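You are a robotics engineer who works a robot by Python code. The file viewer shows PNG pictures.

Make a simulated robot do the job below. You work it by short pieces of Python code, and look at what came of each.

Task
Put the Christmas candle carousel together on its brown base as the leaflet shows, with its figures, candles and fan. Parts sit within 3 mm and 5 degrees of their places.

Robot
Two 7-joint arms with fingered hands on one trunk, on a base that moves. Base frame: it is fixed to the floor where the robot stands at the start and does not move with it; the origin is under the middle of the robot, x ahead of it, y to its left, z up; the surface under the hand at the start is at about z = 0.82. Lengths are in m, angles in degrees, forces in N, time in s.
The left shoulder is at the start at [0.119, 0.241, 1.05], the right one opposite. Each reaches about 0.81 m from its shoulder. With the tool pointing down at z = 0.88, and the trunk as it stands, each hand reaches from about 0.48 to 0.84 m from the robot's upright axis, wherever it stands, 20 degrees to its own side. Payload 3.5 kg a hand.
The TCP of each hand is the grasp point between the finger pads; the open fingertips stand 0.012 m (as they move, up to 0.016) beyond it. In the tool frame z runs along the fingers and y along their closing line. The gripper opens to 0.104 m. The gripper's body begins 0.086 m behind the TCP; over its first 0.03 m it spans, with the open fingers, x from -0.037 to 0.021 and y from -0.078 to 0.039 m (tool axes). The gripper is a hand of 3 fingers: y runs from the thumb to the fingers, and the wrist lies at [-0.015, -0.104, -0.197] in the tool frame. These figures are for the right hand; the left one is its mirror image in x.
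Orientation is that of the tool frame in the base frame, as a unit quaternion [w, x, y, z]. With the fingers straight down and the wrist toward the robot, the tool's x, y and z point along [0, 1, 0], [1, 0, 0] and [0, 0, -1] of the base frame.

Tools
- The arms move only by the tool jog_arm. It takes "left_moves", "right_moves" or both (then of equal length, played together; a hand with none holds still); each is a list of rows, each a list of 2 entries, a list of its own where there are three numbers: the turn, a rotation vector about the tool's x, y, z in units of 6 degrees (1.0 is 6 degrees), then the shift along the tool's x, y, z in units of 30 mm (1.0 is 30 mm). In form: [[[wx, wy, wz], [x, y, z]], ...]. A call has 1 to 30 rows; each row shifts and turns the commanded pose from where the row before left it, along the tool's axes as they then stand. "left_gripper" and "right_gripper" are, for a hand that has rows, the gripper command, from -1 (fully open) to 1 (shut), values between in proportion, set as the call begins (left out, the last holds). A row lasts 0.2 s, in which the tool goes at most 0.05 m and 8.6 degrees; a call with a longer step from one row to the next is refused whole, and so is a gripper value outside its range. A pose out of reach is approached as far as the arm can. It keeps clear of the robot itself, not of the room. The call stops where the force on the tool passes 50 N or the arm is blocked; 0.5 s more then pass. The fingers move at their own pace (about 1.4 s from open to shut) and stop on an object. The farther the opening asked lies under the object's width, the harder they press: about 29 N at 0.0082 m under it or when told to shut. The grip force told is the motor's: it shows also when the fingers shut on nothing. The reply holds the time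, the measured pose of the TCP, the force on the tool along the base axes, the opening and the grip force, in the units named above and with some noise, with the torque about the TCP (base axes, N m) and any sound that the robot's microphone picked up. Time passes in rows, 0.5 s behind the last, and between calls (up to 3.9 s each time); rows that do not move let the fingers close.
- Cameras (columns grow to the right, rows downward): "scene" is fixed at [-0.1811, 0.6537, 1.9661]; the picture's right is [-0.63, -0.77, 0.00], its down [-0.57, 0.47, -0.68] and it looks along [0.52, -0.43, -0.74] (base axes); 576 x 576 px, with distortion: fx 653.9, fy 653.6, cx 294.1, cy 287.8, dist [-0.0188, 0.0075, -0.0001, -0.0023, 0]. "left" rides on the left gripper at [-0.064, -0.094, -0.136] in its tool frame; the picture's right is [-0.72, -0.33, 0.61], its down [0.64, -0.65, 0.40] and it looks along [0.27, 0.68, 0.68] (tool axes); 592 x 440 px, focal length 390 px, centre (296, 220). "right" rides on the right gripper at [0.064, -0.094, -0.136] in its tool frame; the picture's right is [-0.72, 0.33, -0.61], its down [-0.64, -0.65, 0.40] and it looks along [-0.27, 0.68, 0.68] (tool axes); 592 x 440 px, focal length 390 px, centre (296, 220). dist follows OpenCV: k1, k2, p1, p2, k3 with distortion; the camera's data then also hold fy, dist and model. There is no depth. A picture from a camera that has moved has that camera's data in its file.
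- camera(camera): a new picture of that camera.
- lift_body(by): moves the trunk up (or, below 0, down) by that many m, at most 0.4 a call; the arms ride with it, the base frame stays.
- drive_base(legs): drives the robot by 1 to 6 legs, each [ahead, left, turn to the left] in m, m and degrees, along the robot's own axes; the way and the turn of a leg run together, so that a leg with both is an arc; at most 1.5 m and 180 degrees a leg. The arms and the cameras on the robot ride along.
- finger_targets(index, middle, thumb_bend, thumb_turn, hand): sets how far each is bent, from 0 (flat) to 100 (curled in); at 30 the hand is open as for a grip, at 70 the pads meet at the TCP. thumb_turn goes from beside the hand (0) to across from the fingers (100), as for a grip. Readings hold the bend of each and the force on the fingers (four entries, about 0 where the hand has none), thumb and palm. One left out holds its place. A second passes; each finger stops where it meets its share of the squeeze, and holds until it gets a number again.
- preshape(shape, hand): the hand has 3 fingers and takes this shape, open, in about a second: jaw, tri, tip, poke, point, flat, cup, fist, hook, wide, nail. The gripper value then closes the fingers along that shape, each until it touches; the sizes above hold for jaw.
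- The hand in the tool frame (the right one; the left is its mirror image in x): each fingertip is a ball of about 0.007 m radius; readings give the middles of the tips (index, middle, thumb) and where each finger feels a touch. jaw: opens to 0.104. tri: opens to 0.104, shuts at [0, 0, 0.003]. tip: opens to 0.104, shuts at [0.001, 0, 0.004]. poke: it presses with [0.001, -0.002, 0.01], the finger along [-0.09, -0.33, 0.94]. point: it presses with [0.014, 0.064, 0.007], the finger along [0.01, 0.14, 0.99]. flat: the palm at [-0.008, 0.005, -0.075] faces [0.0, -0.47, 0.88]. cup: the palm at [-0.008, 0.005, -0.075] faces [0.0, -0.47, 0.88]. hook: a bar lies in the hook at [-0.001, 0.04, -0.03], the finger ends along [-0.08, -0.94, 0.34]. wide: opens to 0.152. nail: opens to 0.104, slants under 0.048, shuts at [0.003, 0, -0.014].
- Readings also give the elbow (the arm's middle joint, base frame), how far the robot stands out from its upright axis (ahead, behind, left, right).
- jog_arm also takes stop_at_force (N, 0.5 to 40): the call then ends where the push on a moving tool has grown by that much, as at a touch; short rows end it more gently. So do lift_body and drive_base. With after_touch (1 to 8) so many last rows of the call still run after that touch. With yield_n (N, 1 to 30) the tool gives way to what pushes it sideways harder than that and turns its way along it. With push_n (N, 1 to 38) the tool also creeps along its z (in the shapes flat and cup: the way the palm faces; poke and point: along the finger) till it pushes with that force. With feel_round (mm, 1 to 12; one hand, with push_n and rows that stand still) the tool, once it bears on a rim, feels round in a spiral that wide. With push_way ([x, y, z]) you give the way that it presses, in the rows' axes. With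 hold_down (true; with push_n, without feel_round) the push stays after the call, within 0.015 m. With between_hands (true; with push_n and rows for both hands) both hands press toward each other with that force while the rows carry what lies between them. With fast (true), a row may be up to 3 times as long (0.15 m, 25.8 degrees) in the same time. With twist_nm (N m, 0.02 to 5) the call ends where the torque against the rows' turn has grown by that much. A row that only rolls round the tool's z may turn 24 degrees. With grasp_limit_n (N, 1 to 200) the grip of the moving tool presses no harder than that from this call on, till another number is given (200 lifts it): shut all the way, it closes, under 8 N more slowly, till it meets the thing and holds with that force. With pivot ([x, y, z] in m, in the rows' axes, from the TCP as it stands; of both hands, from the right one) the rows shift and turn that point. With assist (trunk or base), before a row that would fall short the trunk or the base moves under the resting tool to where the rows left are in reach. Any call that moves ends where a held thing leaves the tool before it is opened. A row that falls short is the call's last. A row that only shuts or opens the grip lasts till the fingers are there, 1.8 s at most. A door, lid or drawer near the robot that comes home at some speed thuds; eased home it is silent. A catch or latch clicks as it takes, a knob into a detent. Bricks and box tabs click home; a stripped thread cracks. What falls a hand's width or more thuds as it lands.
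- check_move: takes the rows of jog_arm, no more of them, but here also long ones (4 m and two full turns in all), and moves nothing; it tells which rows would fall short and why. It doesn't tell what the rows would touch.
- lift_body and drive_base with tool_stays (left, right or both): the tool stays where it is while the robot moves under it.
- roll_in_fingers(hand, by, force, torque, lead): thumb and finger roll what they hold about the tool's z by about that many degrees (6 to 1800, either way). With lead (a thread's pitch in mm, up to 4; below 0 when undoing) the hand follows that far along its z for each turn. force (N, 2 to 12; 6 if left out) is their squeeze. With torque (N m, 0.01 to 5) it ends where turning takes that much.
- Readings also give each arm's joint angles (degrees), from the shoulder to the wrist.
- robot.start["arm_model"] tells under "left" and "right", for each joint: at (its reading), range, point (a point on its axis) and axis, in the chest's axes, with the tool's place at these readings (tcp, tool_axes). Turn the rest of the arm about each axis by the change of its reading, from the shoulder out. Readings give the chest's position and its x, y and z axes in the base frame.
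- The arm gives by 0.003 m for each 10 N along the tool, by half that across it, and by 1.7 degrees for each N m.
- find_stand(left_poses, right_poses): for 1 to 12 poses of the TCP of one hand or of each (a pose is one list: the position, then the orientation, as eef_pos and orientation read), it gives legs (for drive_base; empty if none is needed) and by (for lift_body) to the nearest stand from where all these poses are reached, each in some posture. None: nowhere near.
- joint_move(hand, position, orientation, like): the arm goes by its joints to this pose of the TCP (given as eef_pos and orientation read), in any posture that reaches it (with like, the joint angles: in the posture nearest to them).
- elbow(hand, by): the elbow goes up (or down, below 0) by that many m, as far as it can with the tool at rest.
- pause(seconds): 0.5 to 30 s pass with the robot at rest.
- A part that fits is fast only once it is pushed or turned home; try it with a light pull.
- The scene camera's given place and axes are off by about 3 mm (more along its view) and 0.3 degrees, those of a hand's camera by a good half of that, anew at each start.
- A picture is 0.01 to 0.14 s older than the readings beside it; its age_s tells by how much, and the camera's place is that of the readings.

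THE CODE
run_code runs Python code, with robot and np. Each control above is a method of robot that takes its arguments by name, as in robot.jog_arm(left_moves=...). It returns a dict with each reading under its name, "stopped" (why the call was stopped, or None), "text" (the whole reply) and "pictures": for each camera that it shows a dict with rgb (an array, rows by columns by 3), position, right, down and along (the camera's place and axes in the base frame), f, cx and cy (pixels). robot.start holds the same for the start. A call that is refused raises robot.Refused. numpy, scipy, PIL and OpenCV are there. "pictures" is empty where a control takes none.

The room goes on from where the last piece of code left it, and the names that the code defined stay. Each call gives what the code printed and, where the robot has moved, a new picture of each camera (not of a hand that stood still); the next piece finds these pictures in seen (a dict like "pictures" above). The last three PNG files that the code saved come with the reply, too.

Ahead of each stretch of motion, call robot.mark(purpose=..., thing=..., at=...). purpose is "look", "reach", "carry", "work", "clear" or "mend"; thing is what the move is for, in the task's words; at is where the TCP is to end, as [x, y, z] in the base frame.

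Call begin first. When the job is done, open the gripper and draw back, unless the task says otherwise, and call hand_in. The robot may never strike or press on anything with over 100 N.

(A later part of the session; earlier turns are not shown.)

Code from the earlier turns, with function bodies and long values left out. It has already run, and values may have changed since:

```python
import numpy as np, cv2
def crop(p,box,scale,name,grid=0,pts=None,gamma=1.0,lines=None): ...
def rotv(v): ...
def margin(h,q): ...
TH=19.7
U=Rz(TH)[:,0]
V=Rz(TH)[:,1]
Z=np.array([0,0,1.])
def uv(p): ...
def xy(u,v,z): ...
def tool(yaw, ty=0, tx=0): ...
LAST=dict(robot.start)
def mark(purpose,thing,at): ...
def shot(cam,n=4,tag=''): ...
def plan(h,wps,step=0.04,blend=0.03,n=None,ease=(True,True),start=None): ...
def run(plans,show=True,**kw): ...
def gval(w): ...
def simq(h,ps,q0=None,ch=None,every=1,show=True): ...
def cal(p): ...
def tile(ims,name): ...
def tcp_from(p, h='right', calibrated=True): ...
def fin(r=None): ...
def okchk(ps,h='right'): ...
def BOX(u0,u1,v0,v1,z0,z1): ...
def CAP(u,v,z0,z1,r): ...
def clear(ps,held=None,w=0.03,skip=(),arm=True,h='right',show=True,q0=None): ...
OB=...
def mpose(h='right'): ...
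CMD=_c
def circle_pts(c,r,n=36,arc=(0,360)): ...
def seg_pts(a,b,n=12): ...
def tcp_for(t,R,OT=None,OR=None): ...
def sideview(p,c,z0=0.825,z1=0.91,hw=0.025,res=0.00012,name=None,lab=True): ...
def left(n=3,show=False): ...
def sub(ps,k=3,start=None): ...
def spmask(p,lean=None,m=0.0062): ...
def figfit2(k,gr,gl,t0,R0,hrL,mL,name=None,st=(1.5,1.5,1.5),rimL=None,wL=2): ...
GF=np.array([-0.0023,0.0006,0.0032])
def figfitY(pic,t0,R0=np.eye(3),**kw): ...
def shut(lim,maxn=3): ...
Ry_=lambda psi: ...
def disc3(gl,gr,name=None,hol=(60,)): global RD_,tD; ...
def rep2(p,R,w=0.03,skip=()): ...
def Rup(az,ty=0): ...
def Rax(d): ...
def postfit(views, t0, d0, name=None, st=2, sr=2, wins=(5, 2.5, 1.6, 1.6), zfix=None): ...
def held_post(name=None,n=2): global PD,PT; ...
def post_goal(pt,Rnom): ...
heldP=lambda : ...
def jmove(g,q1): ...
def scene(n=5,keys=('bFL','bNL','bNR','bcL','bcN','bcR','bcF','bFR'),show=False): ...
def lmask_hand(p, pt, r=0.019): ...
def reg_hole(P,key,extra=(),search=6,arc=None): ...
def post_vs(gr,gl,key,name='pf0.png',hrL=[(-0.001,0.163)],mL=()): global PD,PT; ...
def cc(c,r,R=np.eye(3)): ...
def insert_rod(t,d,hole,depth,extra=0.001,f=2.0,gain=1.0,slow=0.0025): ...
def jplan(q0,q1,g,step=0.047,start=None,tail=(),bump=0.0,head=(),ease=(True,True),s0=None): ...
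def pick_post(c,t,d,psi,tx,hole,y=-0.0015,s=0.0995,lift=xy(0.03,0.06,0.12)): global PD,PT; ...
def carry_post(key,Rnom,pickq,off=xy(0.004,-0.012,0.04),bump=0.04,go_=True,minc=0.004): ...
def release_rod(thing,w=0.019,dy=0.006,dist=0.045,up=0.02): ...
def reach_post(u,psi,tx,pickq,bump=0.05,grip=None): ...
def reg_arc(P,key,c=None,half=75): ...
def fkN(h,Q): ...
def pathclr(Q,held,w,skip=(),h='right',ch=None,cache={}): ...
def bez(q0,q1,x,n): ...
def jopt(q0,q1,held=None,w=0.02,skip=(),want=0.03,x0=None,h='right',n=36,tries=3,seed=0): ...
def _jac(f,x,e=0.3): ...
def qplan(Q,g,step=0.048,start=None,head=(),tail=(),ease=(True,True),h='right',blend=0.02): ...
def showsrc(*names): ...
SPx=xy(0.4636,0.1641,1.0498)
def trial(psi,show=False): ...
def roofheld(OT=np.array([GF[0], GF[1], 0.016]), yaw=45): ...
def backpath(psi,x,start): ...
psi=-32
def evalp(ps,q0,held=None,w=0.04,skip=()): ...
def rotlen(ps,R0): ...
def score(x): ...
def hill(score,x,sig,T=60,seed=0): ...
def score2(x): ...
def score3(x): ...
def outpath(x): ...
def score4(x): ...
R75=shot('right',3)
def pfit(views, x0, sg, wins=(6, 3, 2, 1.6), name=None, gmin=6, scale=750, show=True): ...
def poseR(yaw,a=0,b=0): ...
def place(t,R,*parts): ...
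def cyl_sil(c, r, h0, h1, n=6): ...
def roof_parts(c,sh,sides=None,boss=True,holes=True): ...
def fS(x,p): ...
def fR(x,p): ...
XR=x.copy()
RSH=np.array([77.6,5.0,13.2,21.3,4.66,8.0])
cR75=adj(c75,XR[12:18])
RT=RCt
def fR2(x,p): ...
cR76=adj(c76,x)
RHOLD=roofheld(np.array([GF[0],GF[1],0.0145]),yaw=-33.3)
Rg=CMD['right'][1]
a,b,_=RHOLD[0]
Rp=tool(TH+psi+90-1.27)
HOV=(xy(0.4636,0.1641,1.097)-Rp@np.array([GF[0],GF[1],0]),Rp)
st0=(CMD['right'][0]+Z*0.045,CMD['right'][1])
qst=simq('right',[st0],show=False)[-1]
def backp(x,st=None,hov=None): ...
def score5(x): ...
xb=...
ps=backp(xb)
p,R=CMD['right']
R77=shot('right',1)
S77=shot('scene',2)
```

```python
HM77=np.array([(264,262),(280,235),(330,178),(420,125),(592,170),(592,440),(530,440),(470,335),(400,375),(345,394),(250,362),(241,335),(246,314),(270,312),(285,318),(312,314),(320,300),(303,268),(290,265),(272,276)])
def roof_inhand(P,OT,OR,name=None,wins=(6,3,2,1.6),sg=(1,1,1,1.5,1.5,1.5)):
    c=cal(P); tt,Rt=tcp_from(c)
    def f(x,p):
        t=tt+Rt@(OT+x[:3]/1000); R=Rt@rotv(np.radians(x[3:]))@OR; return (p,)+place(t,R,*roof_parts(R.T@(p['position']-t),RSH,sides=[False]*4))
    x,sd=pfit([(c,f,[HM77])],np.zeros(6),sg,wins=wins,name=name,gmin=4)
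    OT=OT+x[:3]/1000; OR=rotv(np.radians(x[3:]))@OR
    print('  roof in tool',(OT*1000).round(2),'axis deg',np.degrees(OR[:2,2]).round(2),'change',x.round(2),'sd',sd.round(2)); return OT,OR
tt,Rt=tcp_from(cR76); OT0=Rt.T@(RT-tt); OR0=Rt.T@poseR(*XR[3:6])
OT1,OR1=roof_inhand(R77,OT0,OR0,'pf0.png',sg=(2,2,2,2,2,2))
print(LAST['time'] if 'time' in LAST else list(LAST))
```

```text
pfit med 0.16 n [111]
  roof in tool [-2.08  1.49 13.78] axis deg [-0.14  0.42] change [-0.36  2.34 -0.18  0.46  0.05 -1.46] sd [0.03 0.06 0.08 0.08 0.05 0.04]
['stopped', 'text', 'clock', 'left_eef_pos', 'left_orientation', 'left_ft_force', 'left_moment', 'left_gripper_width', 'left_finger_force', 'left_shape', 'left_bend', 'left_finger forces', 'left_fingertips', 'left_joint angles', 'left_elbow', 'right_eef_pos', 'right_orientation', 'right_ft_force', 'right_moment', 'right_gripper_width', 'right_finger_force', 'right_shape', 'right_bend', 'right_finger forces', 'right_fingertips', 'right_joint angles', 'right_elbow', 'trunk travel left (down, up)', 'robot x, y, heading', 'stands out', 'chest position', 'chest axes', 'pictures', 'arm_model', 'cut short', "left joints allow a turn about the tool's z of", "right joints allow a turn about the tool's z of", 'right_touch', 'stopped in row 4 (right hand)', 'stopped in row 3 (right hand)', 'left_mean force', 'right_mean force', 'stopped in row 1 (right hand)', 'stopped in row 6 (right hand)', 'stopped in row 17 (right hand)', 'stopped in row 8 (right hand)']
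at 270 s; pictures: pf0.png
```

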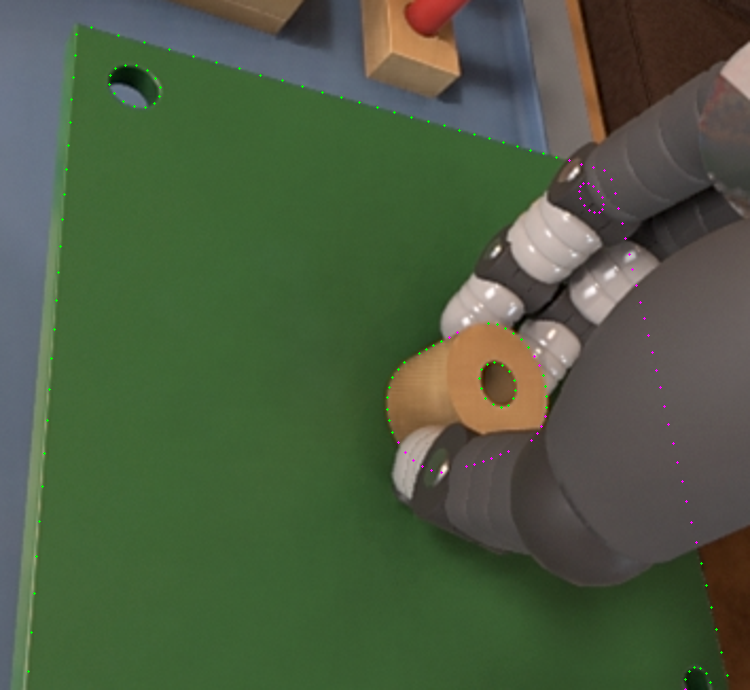

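```python
Rroof_goal=poseR(90)
HOV=tcp_for(xy(0.4636,0.1641,1.080),Rroof_goal,OT1,OR1); print(uv(HOV[0]),uv(HOV[1][:,1]))
ps=backp(xb,st=CMD['right'],hov=HOV); qs=simq('right',ps,show=False); print(len(ps),qs[-1].round(0),min(margin('right',q).min() for q in qs)); clear(sub(ps)[2:],RHOLD,0.026,skip=('roof','roofp'))
assert okchk(ps)
r=run({'right':ps}); fin()
R78=shot('right',1); gl=left(2); S=scene(3)
OT2,OR2=roof_inhand(R78,OT1,OR1,'pf0.png')
crop(gl,(340,0,592,220),4.5,'l.png'); crop(S,(170,280,330,440),6,'s.png')
```

```text
[0.461  0.164  1.0938] [0.5735 0.8192 0.0072]
24 [  72.   18.  -44.  109.   50. -101.   31.] 11.746459053121015
clear: held-spindle 5@69, held-candles 29@5, hand-spindle 32@67, held-tray 46@0, held-blades 47@4, held-table 59@0
t=275.0 stopped=None
  right uv [0.4612 0.1625 1.0941] F [0.9, -0.1, -1.3] M [0.04, 0.01, 0.03] w 0.0191 gf 12.1 q [74.1, 19.9, -46.4, 108.6, 51.8, -99.4, 32.9]
  >> right joints allow a turn about the tool's z of: [160.0, -120.0]
   right n 24 meas-cmd mm [ 0.9 -1.   0.9] deg [-0.22 -0.11 -0.25]
  tips [[0.006, 0.017, 0.0035], [-0.0109, 0.0148, 0.0032], [0.0006, -0.0159, 0.0038]] ff [6.4, 4.2, 0.0, 0.1, 9.3, 0.1] bend [63.0, 64.0, 63.0, 100.0] touch [[0.0042, 0.0138, 0.0037], [-0.0084, 0.0124, 0.003], [-0.0014, -0.0116, 0.0024]]
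  pfit med 0.16 n [108]
  roof in tool [-2.37  1.38 13.68] axis deg [0.05 0.42] change [-0.29 -0.11 -0.1   0.   -0.18 -1.46] sd [0.03 0.07 0.09 0.08 0.06 0.04]
at 275 s; pictures: scene, right, pf0.png, l.png, s.png
```

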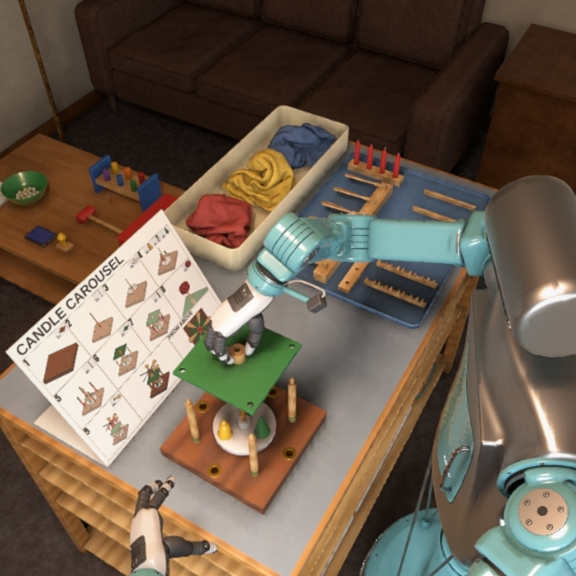

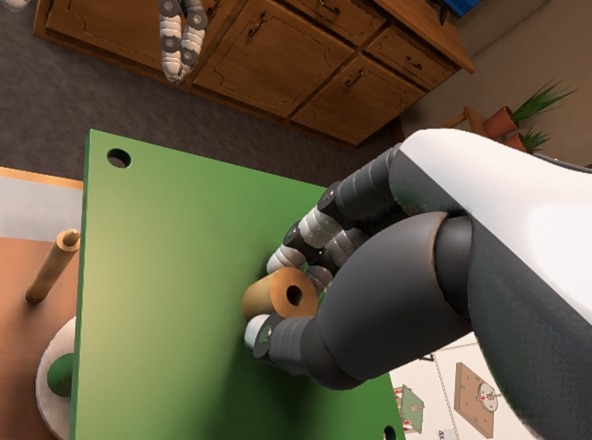

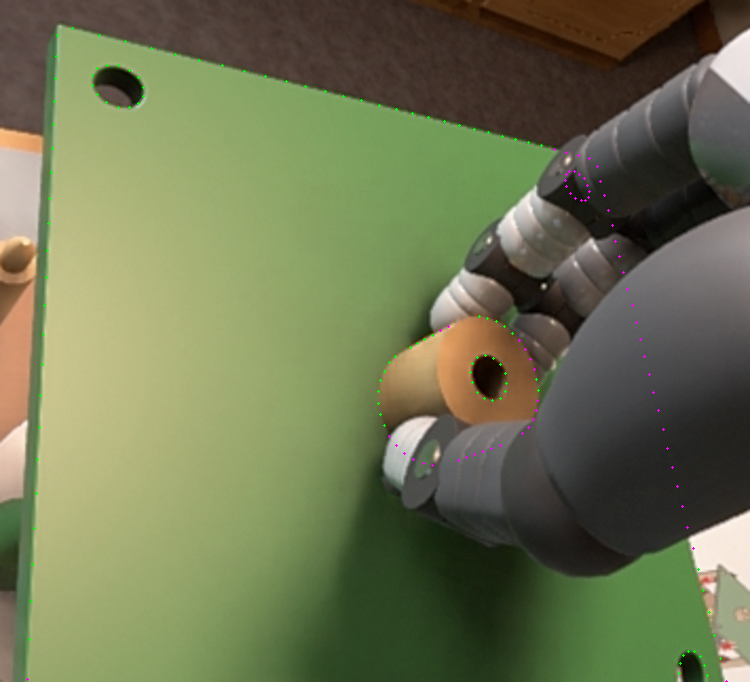

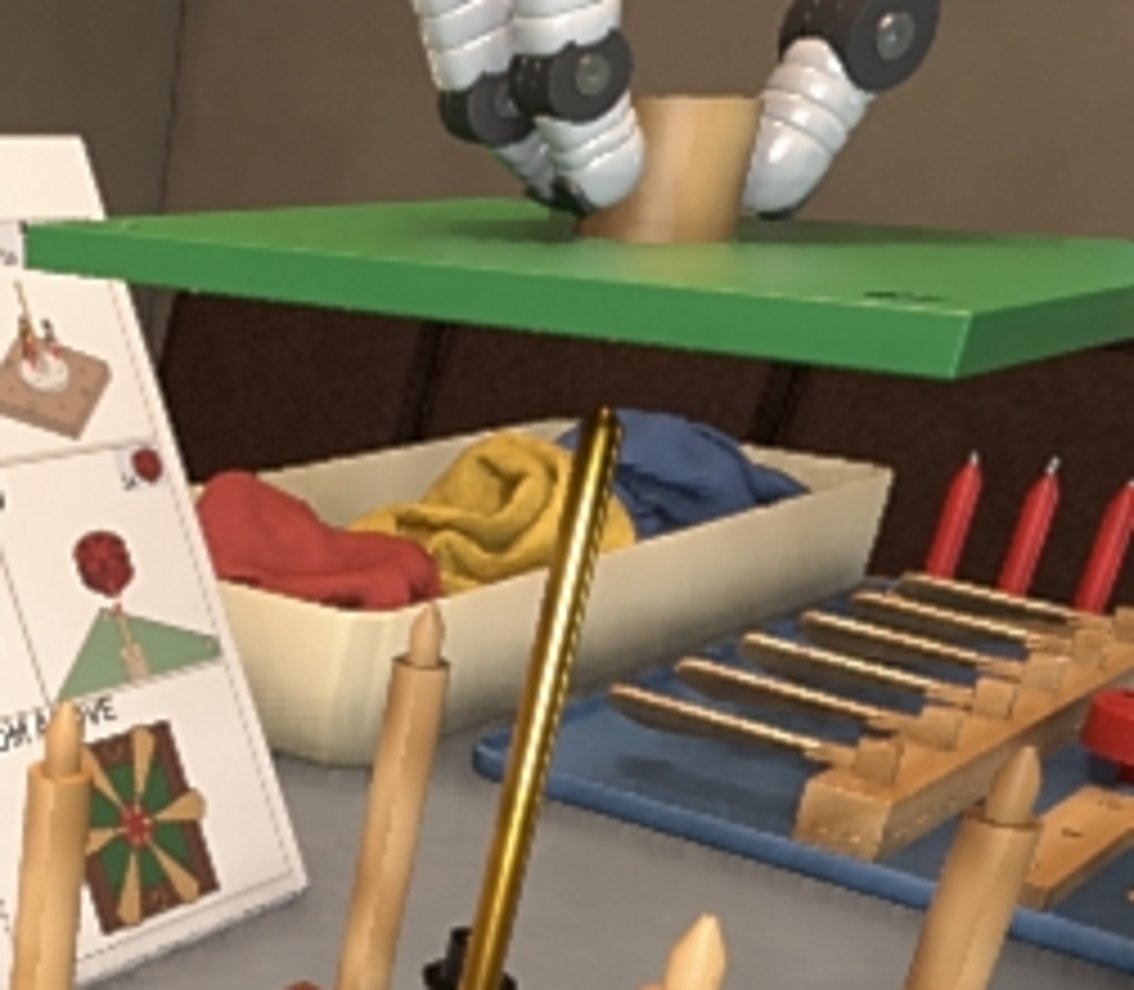

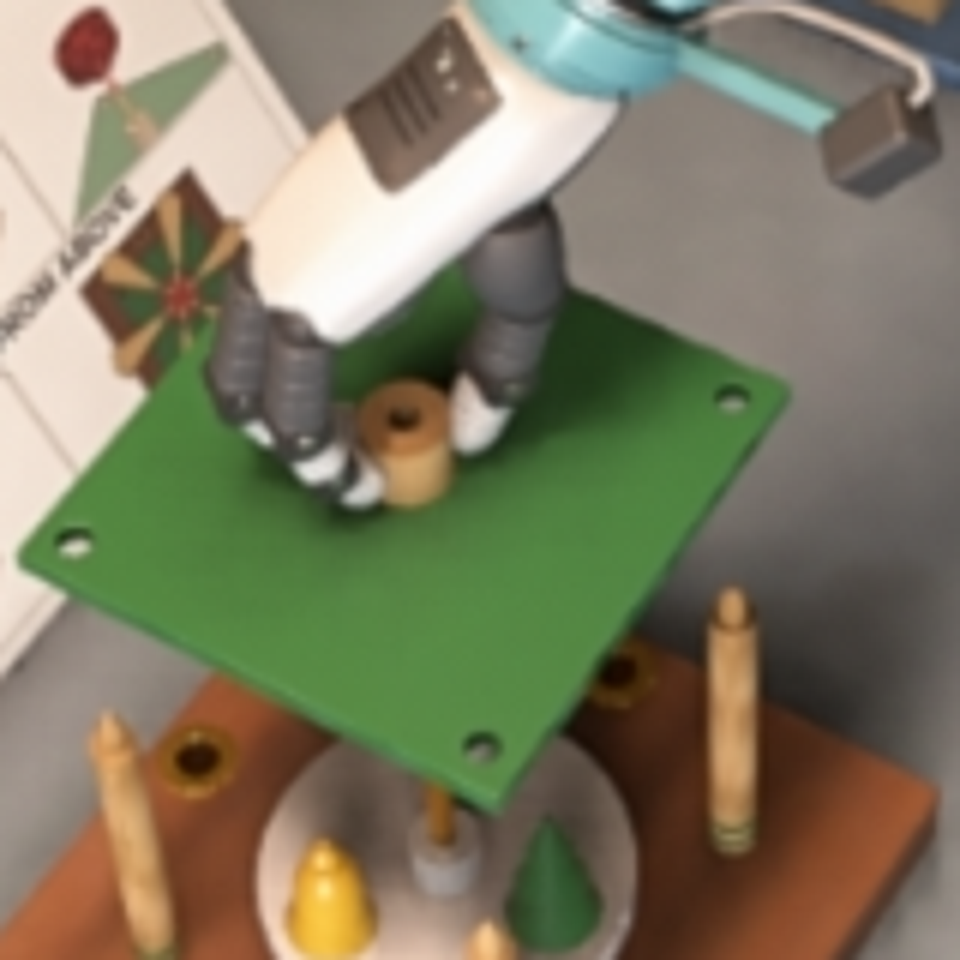

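```python
def roof_world(gl,S,t0,R0,name=None,wins=(4,2.5,2,1.6),free_th=False,mL=(),mS=()):
    def mk(left_):
        def f(x,p):
            t=t0+xy(*x[:3]/1000); R=rotv(np.radians(xy(*x[3:6])))@R0; sh=RSH.copy(); sh[5]+=x[6]; c=R.T@(p['position']-t); a=sh[0]/1000; th=sh[5]/1000
            parts=roof_parts(c,sh,boss=not left_,holes=not left_)
            if left_:
                fr=[c[1]>a,-c[0]>a,-c[1]>a,c[0]>a]; K=[(a,a),(-a,a),(-a,-a),(a,-a)]
                for i in range(4):
                    if fr[i]: parts.append(seg_pts((*K[i],0),(*K[(i+1)%4],0),20))
                    if fr[i] or fr[i-1]: parts.append(seg_pts((*K[i],-0.001),(*K[i],-th+0.001),8))
                rb,hb=sh[2]/1000,sh[3]/1000; az=np.degrees(np.arctan2(c[1],c[0]))
                parts+=cyl_sil(c,rb,0.001,hb-0.001,8)+[circle_pts((0,0,0),rb,10,(az-60,az+60))]
            return (p,)+place(t,R,*parts)
        return f
    x,sd=pfit([(gl,mk(True),list(mL)),(S,mk(False),list(mS))],np.zeros(7),[2,2,2,1,1,2,1 if free_th else 0.01],wins=wins,name=name,gmin=5)
    t=t0+xy(*x[:3]/1000); R=rotv(np.radians(xy(*x[3:6])))@R0
    print('  roof',(uv(t)*1000).round(2),'rel spindle',(uv(t-SPx)*1000).round(2),'yaw',round(np.degrees(np.arctan2(R[:,0]@V,R[:,0]@U))-90,2),'lean',np.degrees(uv(R[:,2])[:2]).round(2),'th',round(RSH[5]+x[6],2),'sd',sd.round(2)); return t,R
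tt,Rt=tcp_from(cal(R78)); t0,R0_=tt+Rt@OT2,Rt@OR2; print((uv(t0-SPx)*1000).round(2),np.degrees(np.arctan2(R0_[:,0]@V,R0_[:,0]@U))-90,np.degrees(uv(R0_[:,2])[:2]))
t,R=roof_world(gl,S,t0,R0_,'pf0.png',free_th=True)
```

```text
[ 0.28 -1.34 31.87] 1.2739270430926979 [-0.2801  0.4651]
  pfit med 0.23 n [167, 205]
  roof [ 463.85  162.11 1079.4 ] rel spindle [ 0.25 -1.99 29.6 ] yaw 1.4 lean [-0.31  0.56] th 7.57 sd [0.08 0.08 0.04 0.03 0.03 0.06 0.06]
at 275 s; pictures: pf0.png
```

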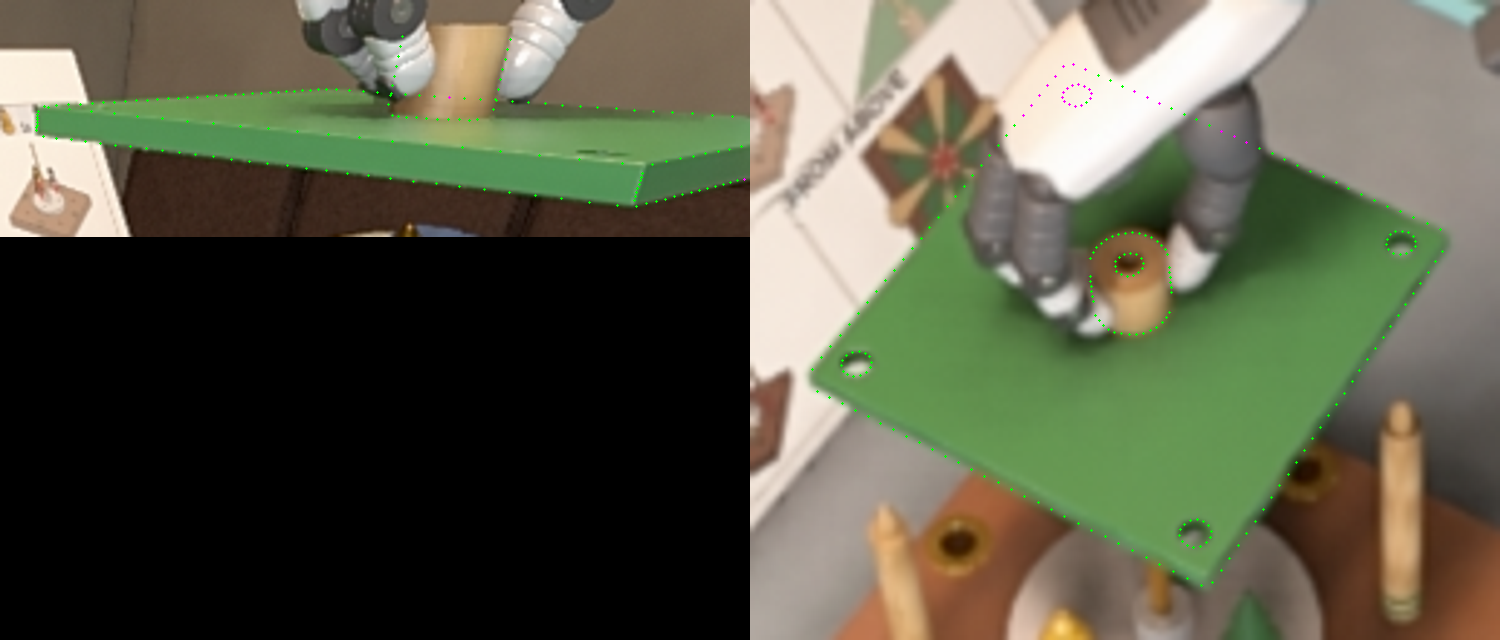

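```python
RSH[5]=7.6
def move_body(t_now,R_now,t_to,R_to):
    p,R=CMD['right']; Q=R_to@R_now.T; pm=mpose()[0]
    return t_to+Q@(pm-t_now)+(p-pm),Q@R
cen=np.array([SPx[0],SPx[1],0])
g=move_body(t,R,cen+Z*1.066,poseR(90-0.5))
zs=[1.063,1.0605,1.058,1.0555,1.053,1.049,1.044,1.039,1.034,1.029,1.024,1.019,1.014,1.009,1.005,1.003]
ps=plan('right',[g],n=3,ease=(True,False))+[(g[0]+Z*(z-1.066),g[1]) for z in zs]
r=run({'right':ps},stop_at_force=2.5); fin()
R79=shot('right',1); gl=left(2); S=scene(3)
OT3,OR3=roof_inhand(R79,OT2,OR2)
tt,Rt=tcp_from(cal(R79)); t0,R0_=tt+Rt@OT3,Rt@OR3; print((uv(t0-SPx)*1000).round(2),np.degrees(np.arctan2(R0_[:,0]@V,R0_[:,0]@U))-90,np.degrees(uv(R0_[:,2])[:2]))
t,R=roof_world(gl,S,t0-Z*0.002,R0_,'pf0.png')
crop(gl,(320,40,592,300),4,'l.png')
```

```text
t=279.3 stopped=None
  right uv [0.4614 0.1658 1.019 ] F [-0.2, 0.1, -0.8] M [0.0, 0.0, -0.02] w 0.0186 gf 12.3 q [64.0, 22.7, -50.5, 111.1, 43.4, -91.1, 34.1]
  >> right joints allow a turn about the tool's z of: [150.0, -140.0]
   right n 19 meas-cmd mm [ 0.7 -0.5  0.6] deg [ 0.26 -0.27 -0.1 ]
  tips [[0.006, 0.017, 0.0035], [-0.0109, 0.0148, 0.0032], [0.0009, -0.0163, 0.0029]] ff [6.2, 3.8, 0.1, 0.0, 9.0, 0.0] bend [63.0, 64.0, 63.0, 100.0] touch [[0.0049, 0.0132, 0.0041], [-0.0078, 0.0128, 0.0032], [0.0005, -0.0113, 0.0025]]
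  pfit med 0.19 n [109]
  roof in tool [-2.09  1.33 13.86] axis deg [0.03 0.39] change [ 0.29 -0.05  0.18 -0.03  0.02  0.56] sd [0.03 0.06 0.08 0.09 0.06 0.04]
[  0.4    0.35 -44.76] -1.2314616648663304 [-0.039  -0.7833]
  pfit med 0.26 n [195, 210]
  roof [ 463.68  164.35 1003.1 ] rel spindle [  0.08   0.25 -46.7 ] yaw -1.21 lean [-0.41 -0.5 ] th 7.6 sd [0.07 0.1  0.06 0.04 0.04 0.05 0.01]
at 279 s; pictures: scene, right, pf0.png, l.png
```

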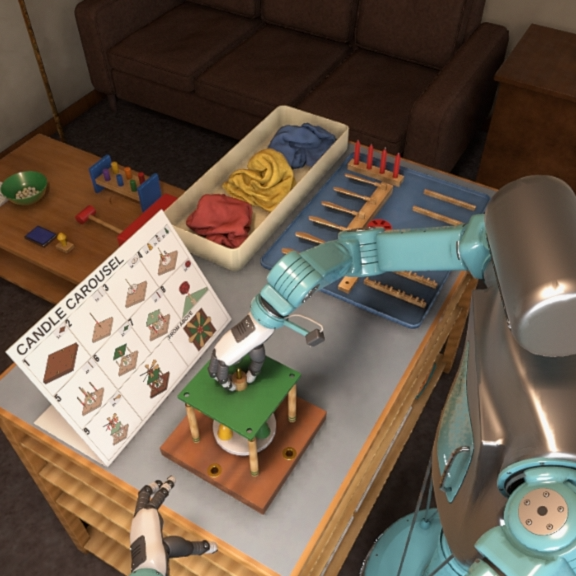

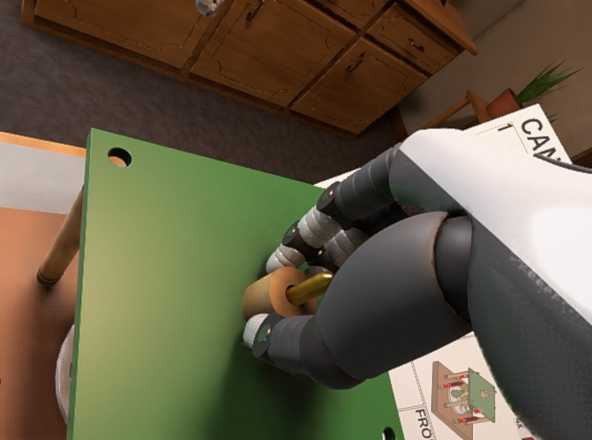

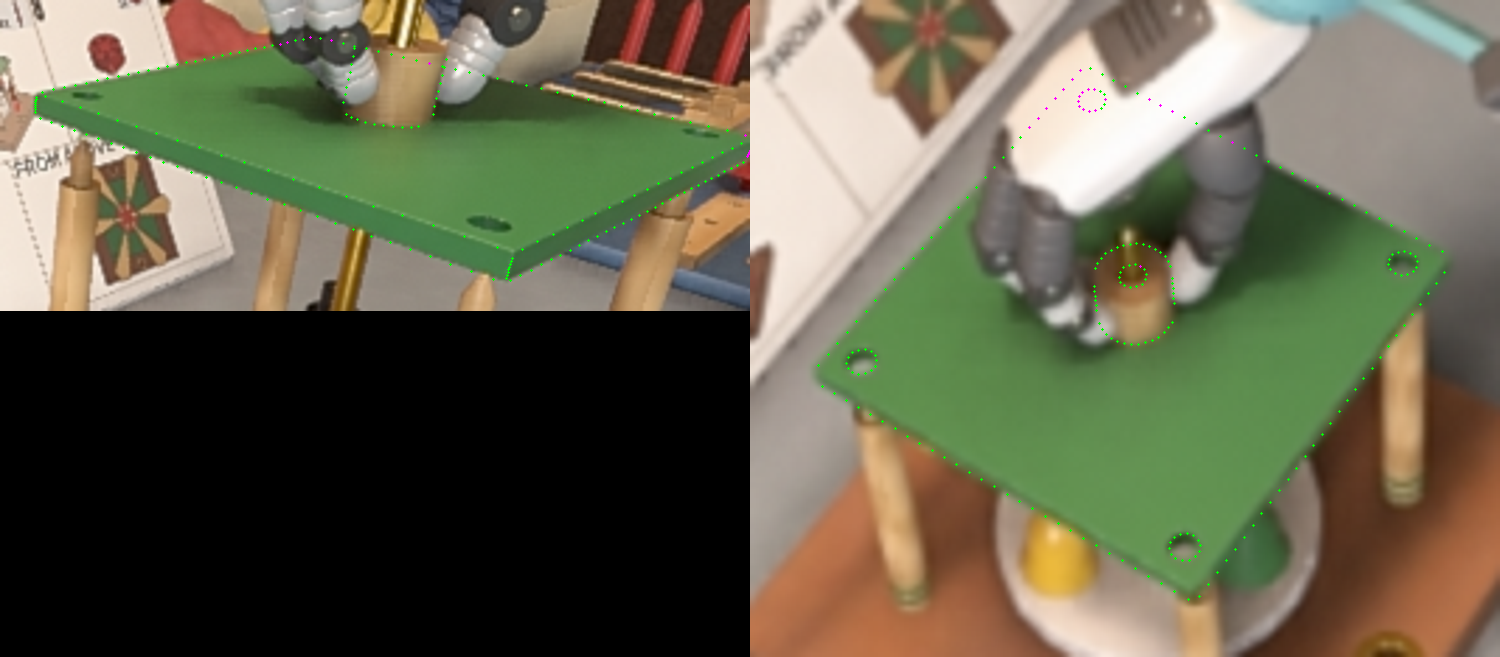

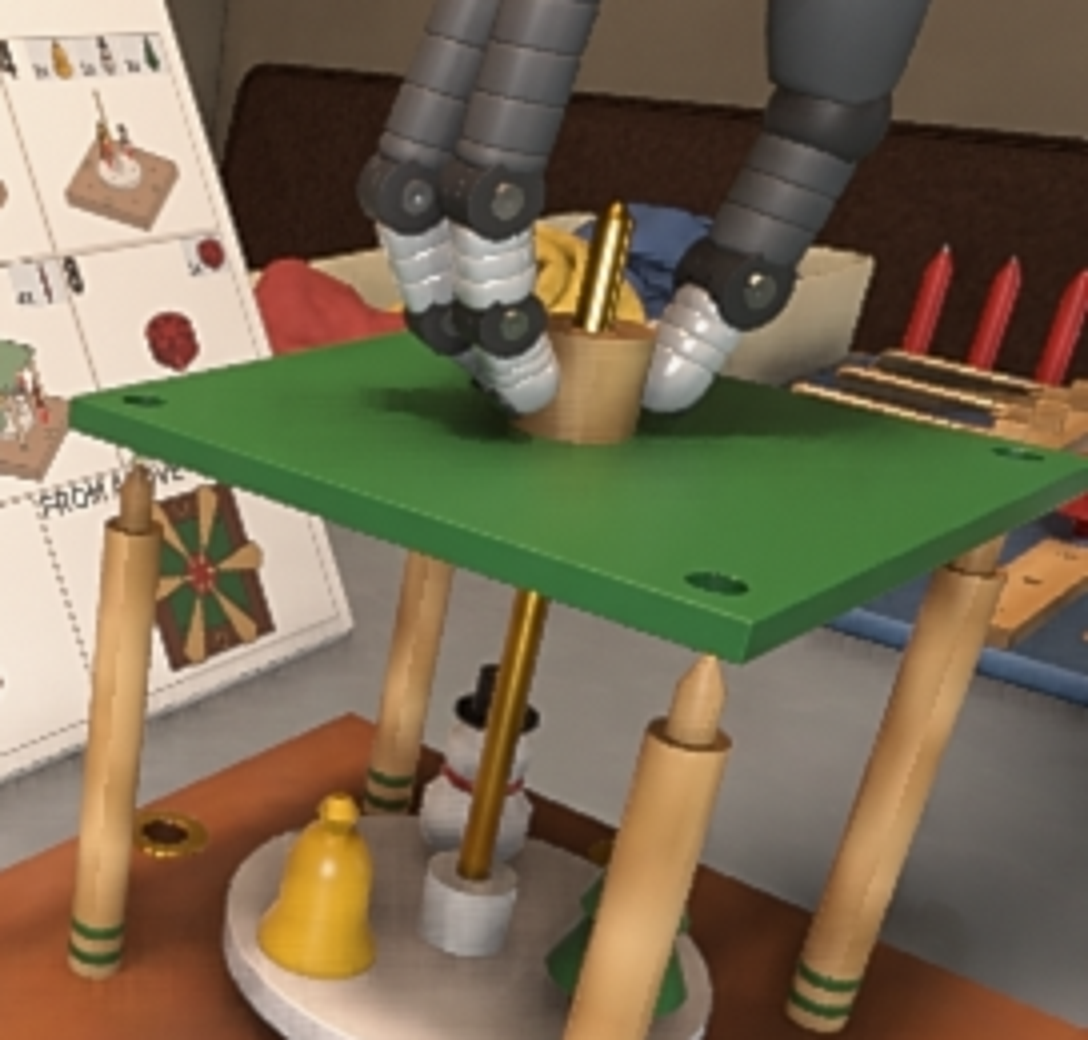

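```python
g=move_body(t,R,cen+Z*1.0005,poseR(90.05))
zs=[0.999,0.9975,0.996,0.994,0.992,0.990,0.988,0.986,0.9845,0.983,0.982,0.981]
ps=[g]+[(g[0]+Z*(z-1.0005),g[1]) for z in zs]
r=run({'right':ps},stop_at_force=4); fin()
R80=shot('right',1); gl=left(2); S=scene(3)
OT4,OR4=roof_inhand(R80,OT3,OR3)
tt,Rt=tcp_from(cal(R80)); t0,R0_=tt+Rt@OT4,Rt@OR4; print((uv(t0-SPx)*1000).round(2),np.degrees(np.arctan2(R0_[:,0]@V,R0_[:,0]@U))-90,np.degrees(uv(R0_[:,2])[:2]))
t,R=roof_world(gl,S,t0-Z*0.002,R0_)
crop(gl,(320,40,592,300),4,'l.png')
```

```text
t=282.1 stopped=None
  right uv [0.4611 0.167  0.9985] F [0.0, -0.6, 1.6] M [0.01, -0.03, -0.05] w 0.0186 gf 12.3 q [62.2, 23.0, -51.6, 109.8, 42.8, -88.8, 32.2]
  >> right joints allow a turn about the tool's z of: [160.0, -140.0]
   right n 13 meas-cmd mm [0.6 0.5 2.1] deg [-0.13 -0.13 -0.08]
  tips [[0.0073, 0.0161, 0.0026], [-0.0109, 0.0148, 0.0032], [-0.0006, -0.0166, 0.0023]] ff [6.6, 4.2, 0.0, 0.0, 10.4, 0.0] bend [63.0, 64.0, 63.0, 100.0] touch [[0.0054, 0.0124, 0.0023], [-0.0077, 0.0123, 0.0032], [-0.0017, -0.0113, 0.0023]]
  pfit med 0.20 n [110]
  roof in tool [-2.32  1.27 13.36] axis deg [-0.05  0.22] change [-0.23 -0.06 -0.5  -0.17  0.09 -2.03] sd [0.03 0.06 0.08 0.09 0.05 0.04]
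[ -1.3    0.43 -64.76] 2.167126365867219 [ 0.318  -0.1121]
  pfit med 0.28 n [210, 210]
  roof [463.48 164.36 982.86] rel spindle [ -0.12   0.26 -66.94] yaw 2.01 lean [-0.14  0.27] th 7.6 sd [0.06 0.11 0.07 0.04 0.04 0.04 0.01]
at 282 s; pictures: scene, right, l.png
```

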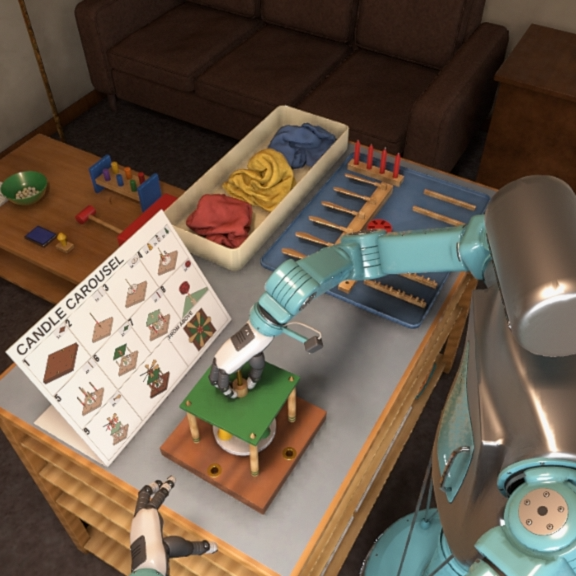

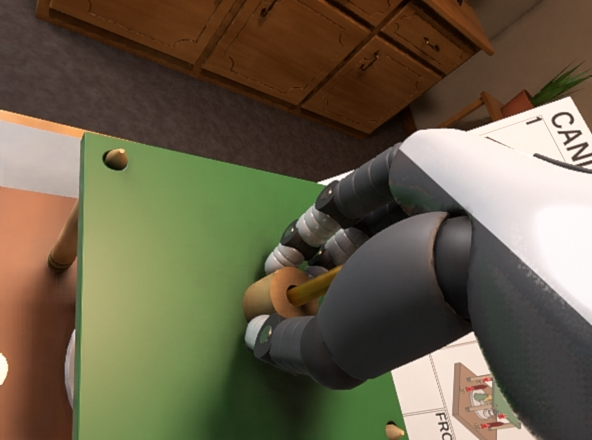

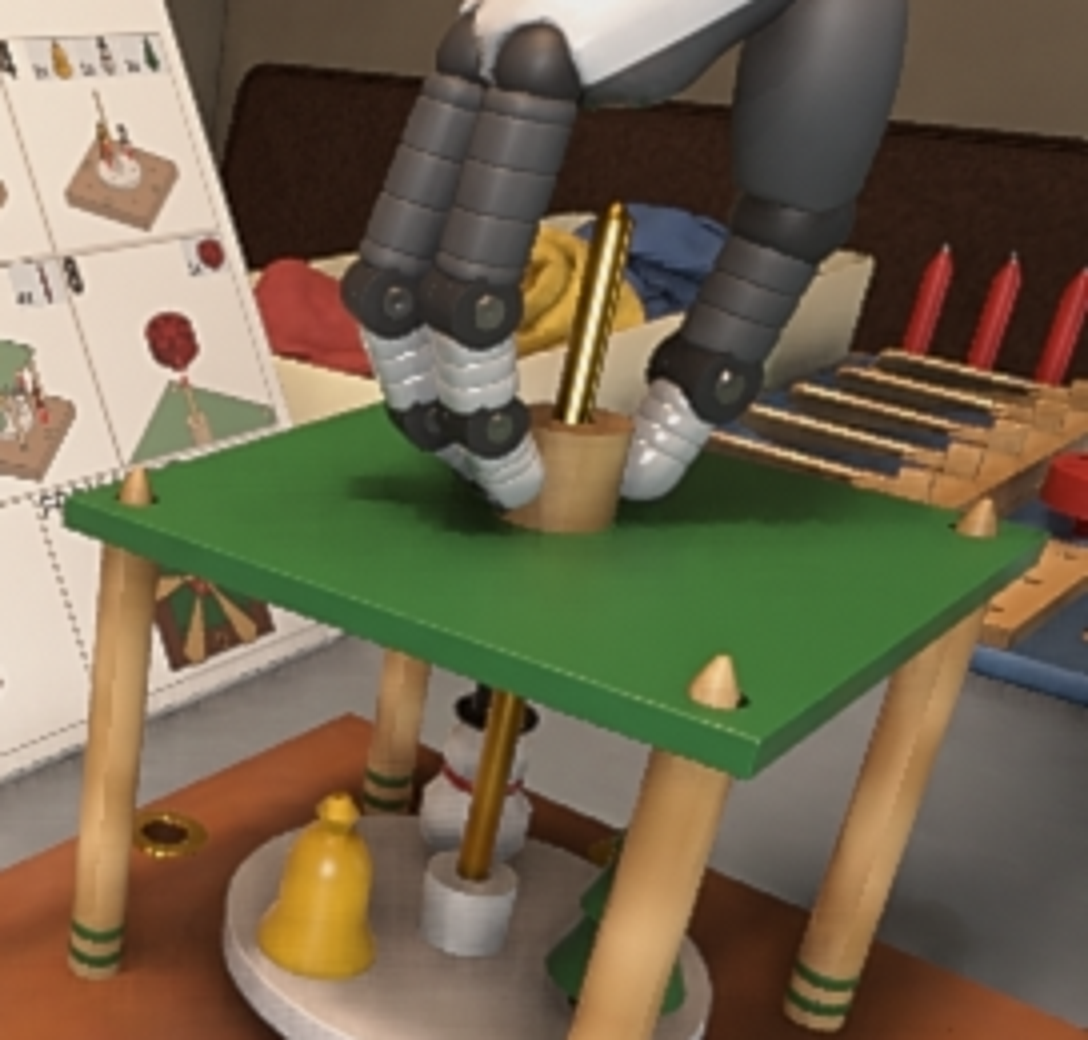

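```python
g=move_body(t,R,t+Z*0.0003,rotv(np.radians(-1.8)*Z)@R)
mark('work','roof',g[0])
p,Rc=CMD['right']
r=run({'right':[((p+g[0])/2,rotv(np.radians(-0.9)*Z)@Rc),g]},stop_at_force=4); fin()
gl=left(2); S=scene(3); t,R=roof_world(gl,S,t,rotv(np.radians(-1.5)*Z)@R)
p,Rc=CMD['right']; mark('clear','roof',p+Z*0.075)
ps=[(p,Rc),(p,Rc)]+[(p+Z*z,Rc) for z in (0.008,0.025,0.05,0.068,0.075)]
r=run({'right':ps},right_gripper=gval(0.04)); fin()
gl=left(3); S=scene(5); t,R=roof_world(gl,S,t,R,'pf0.png')
crop(gl,(320,40,592,380),3.3,'l.png')
```

```text
t=283.0 stopped=None
  right uv [0.4613 0.1669 0.9982] F [0.1, 0.0, 2.1] M [0.0, -0.01, 0.04] w 0.0183 gf 11.9 q [62.0, 22.7, -51.7, 110.2, 41.5, -89.6, 34.1]
  >> right joints allow a turn about the tool's z of: [150.0, -140.0]
   right n 2 meas-cmd mm [0.3 0.2 1. ] deg [-0.02 -0.14 -0.04]
  tips [[0.0072, 0.0169, 0.004], [-0.0109, 0.0148, 0.0032], [-0.0006, -0.0166, 0.0023]] ff [6.1, 4.0, 0.0, 0.0, 9.7, 0.0] bend [63.0, 64.0, 63.0, 100.0] touch [[0.0046, 0.0128, 0.0039], [-0.0076, 0.0118, 0.003], [0.0003, -0.0106, 0.0031]]
  pfit med 0.26 n [210, 208]
  roof [463.65 164.06 982.7 ] rel spindle [  0.05  -0.04 -67.1 ] yaw 0.7 lean [-0.05  0.17] th 7.6 sd [0.06 0.11 0.07 0.04 0.04 0.04 0.01]
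t=285.8 stopped=None
  right uv [0.4605 0.1653 1.0724] F [-0.6, -0.3, 0.2] M [0.02, 0.02, 0.02] w 0.0392 gf 0.0 q [70.7, 19.9, -47.2, 109.7, 48.2, -98.4, 34.9]
  >> right joints allow a turn about the tool's z of: [160.0, -130.0]
   right n 7 meas-cmd mm [-0.6 -0.4  0.5] deg [ 0.05 -0.15 -0.02]
  tips [[0.0068, 0.0262, 0.0042], [-0.0114, 0.0265, 0.003], [-0.0001, -0.028, 0.004]] ff [0.0, 0.1, 0.0, 0.0, 0.1, 0.0] bend [55.0, 55.0, 55.0, 100.0] touch None
  pfit med 0.25 n [210, 231]
  roof [463.71 163.62 982.64] rel spindle [  0.11  -0.48 -67.16] yaw 0.85 lean [-0.02  0.15] th 7.6 sd [0.06 0.1  0.06 0.04 0.04 0.04 0.01]
at 286 s; pictures: scene, right, pf0.png, l.png
```

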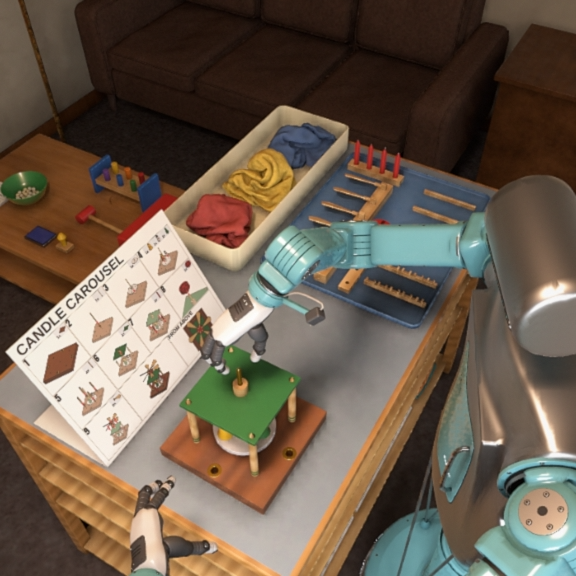

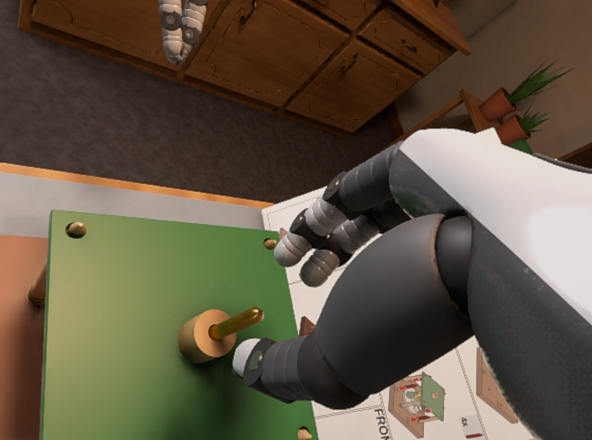

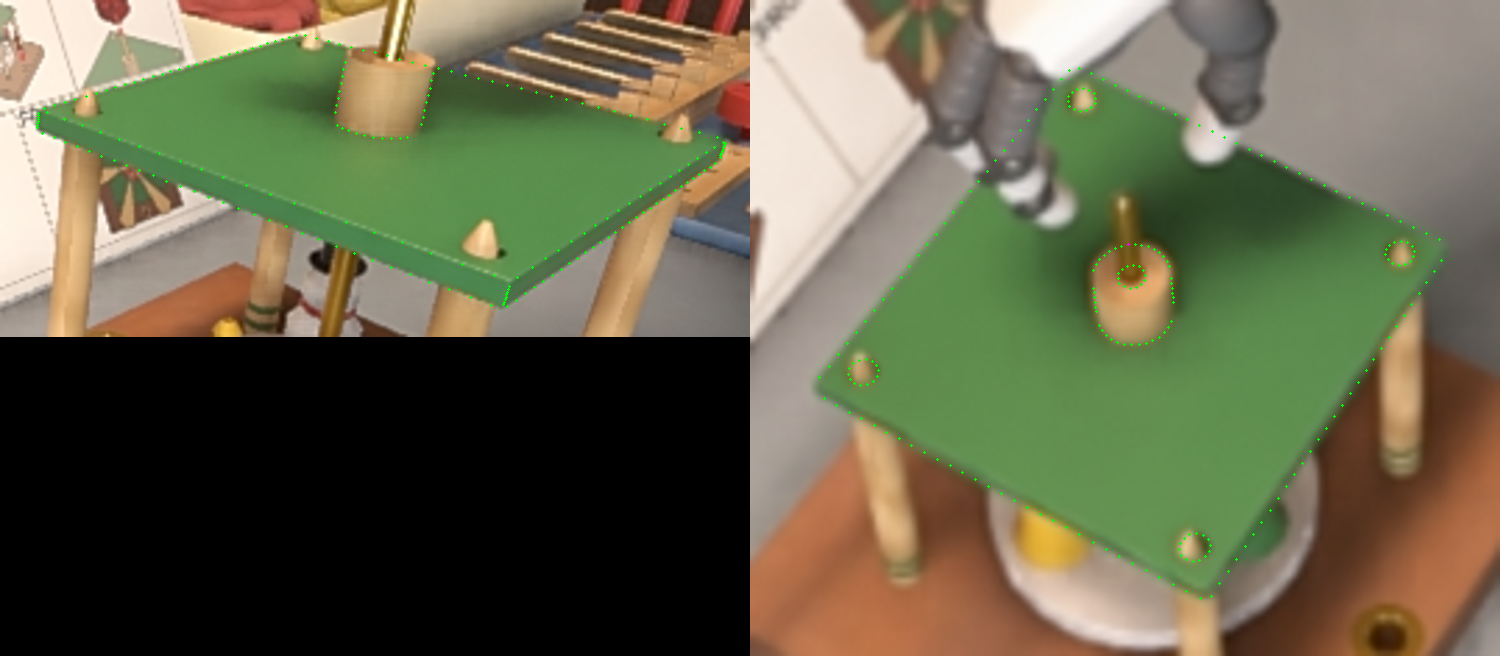

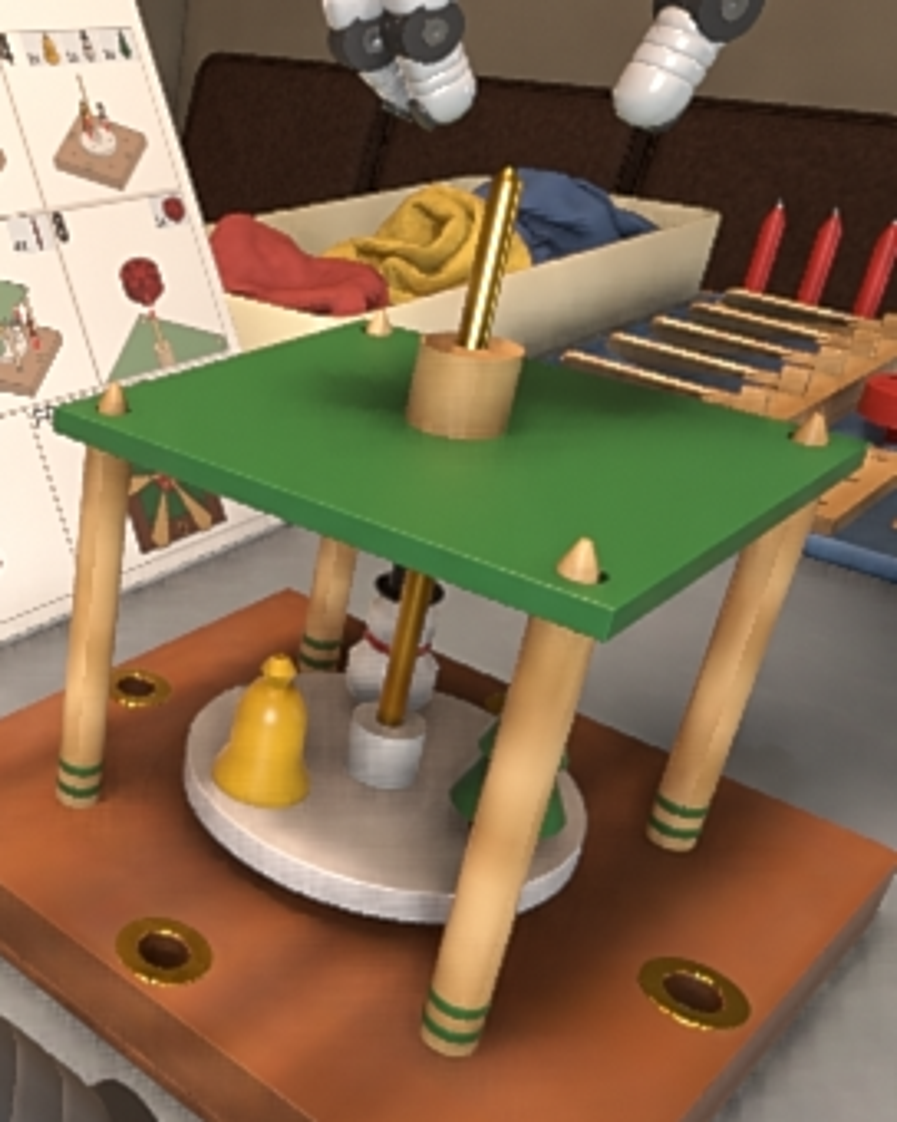

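```python
del OB['roof'],OB['roofp']
cu,cv=0.4636,0.1641
OB['roof']=BOX(cu-0.079,cu+0.079,cv-0.079,cv+0.079,0.9748,0.9828); OB['boss']=CAP(cu,cv,0.985,0.993,0.014); OB['slats']=BOX(0.32,0.46,-0.725,-0.615,0.825,0.837)
S=scene(8); S81=S; gl81=gl; R81=shot('right',3)
c0=xy(0.553,-0.704,0.9)
tile([sideview(cR75,c0,0.825,0.945,hw=0.025,res=0.00015),sideview(cR76,c0,0.825,0.945,hw=0.025,res=0.00015),sideview(S,c0,0.825,0.945,hw=0.025,res=0.00015),sideview(gl,c0,0.825,0.945,hw=0.025,res=0.00015)],'sv.png')
crop(R75,(0,0,340,190),4,'r.png')
```

```text
at 286 s; pictures: sv.png, r.png
```

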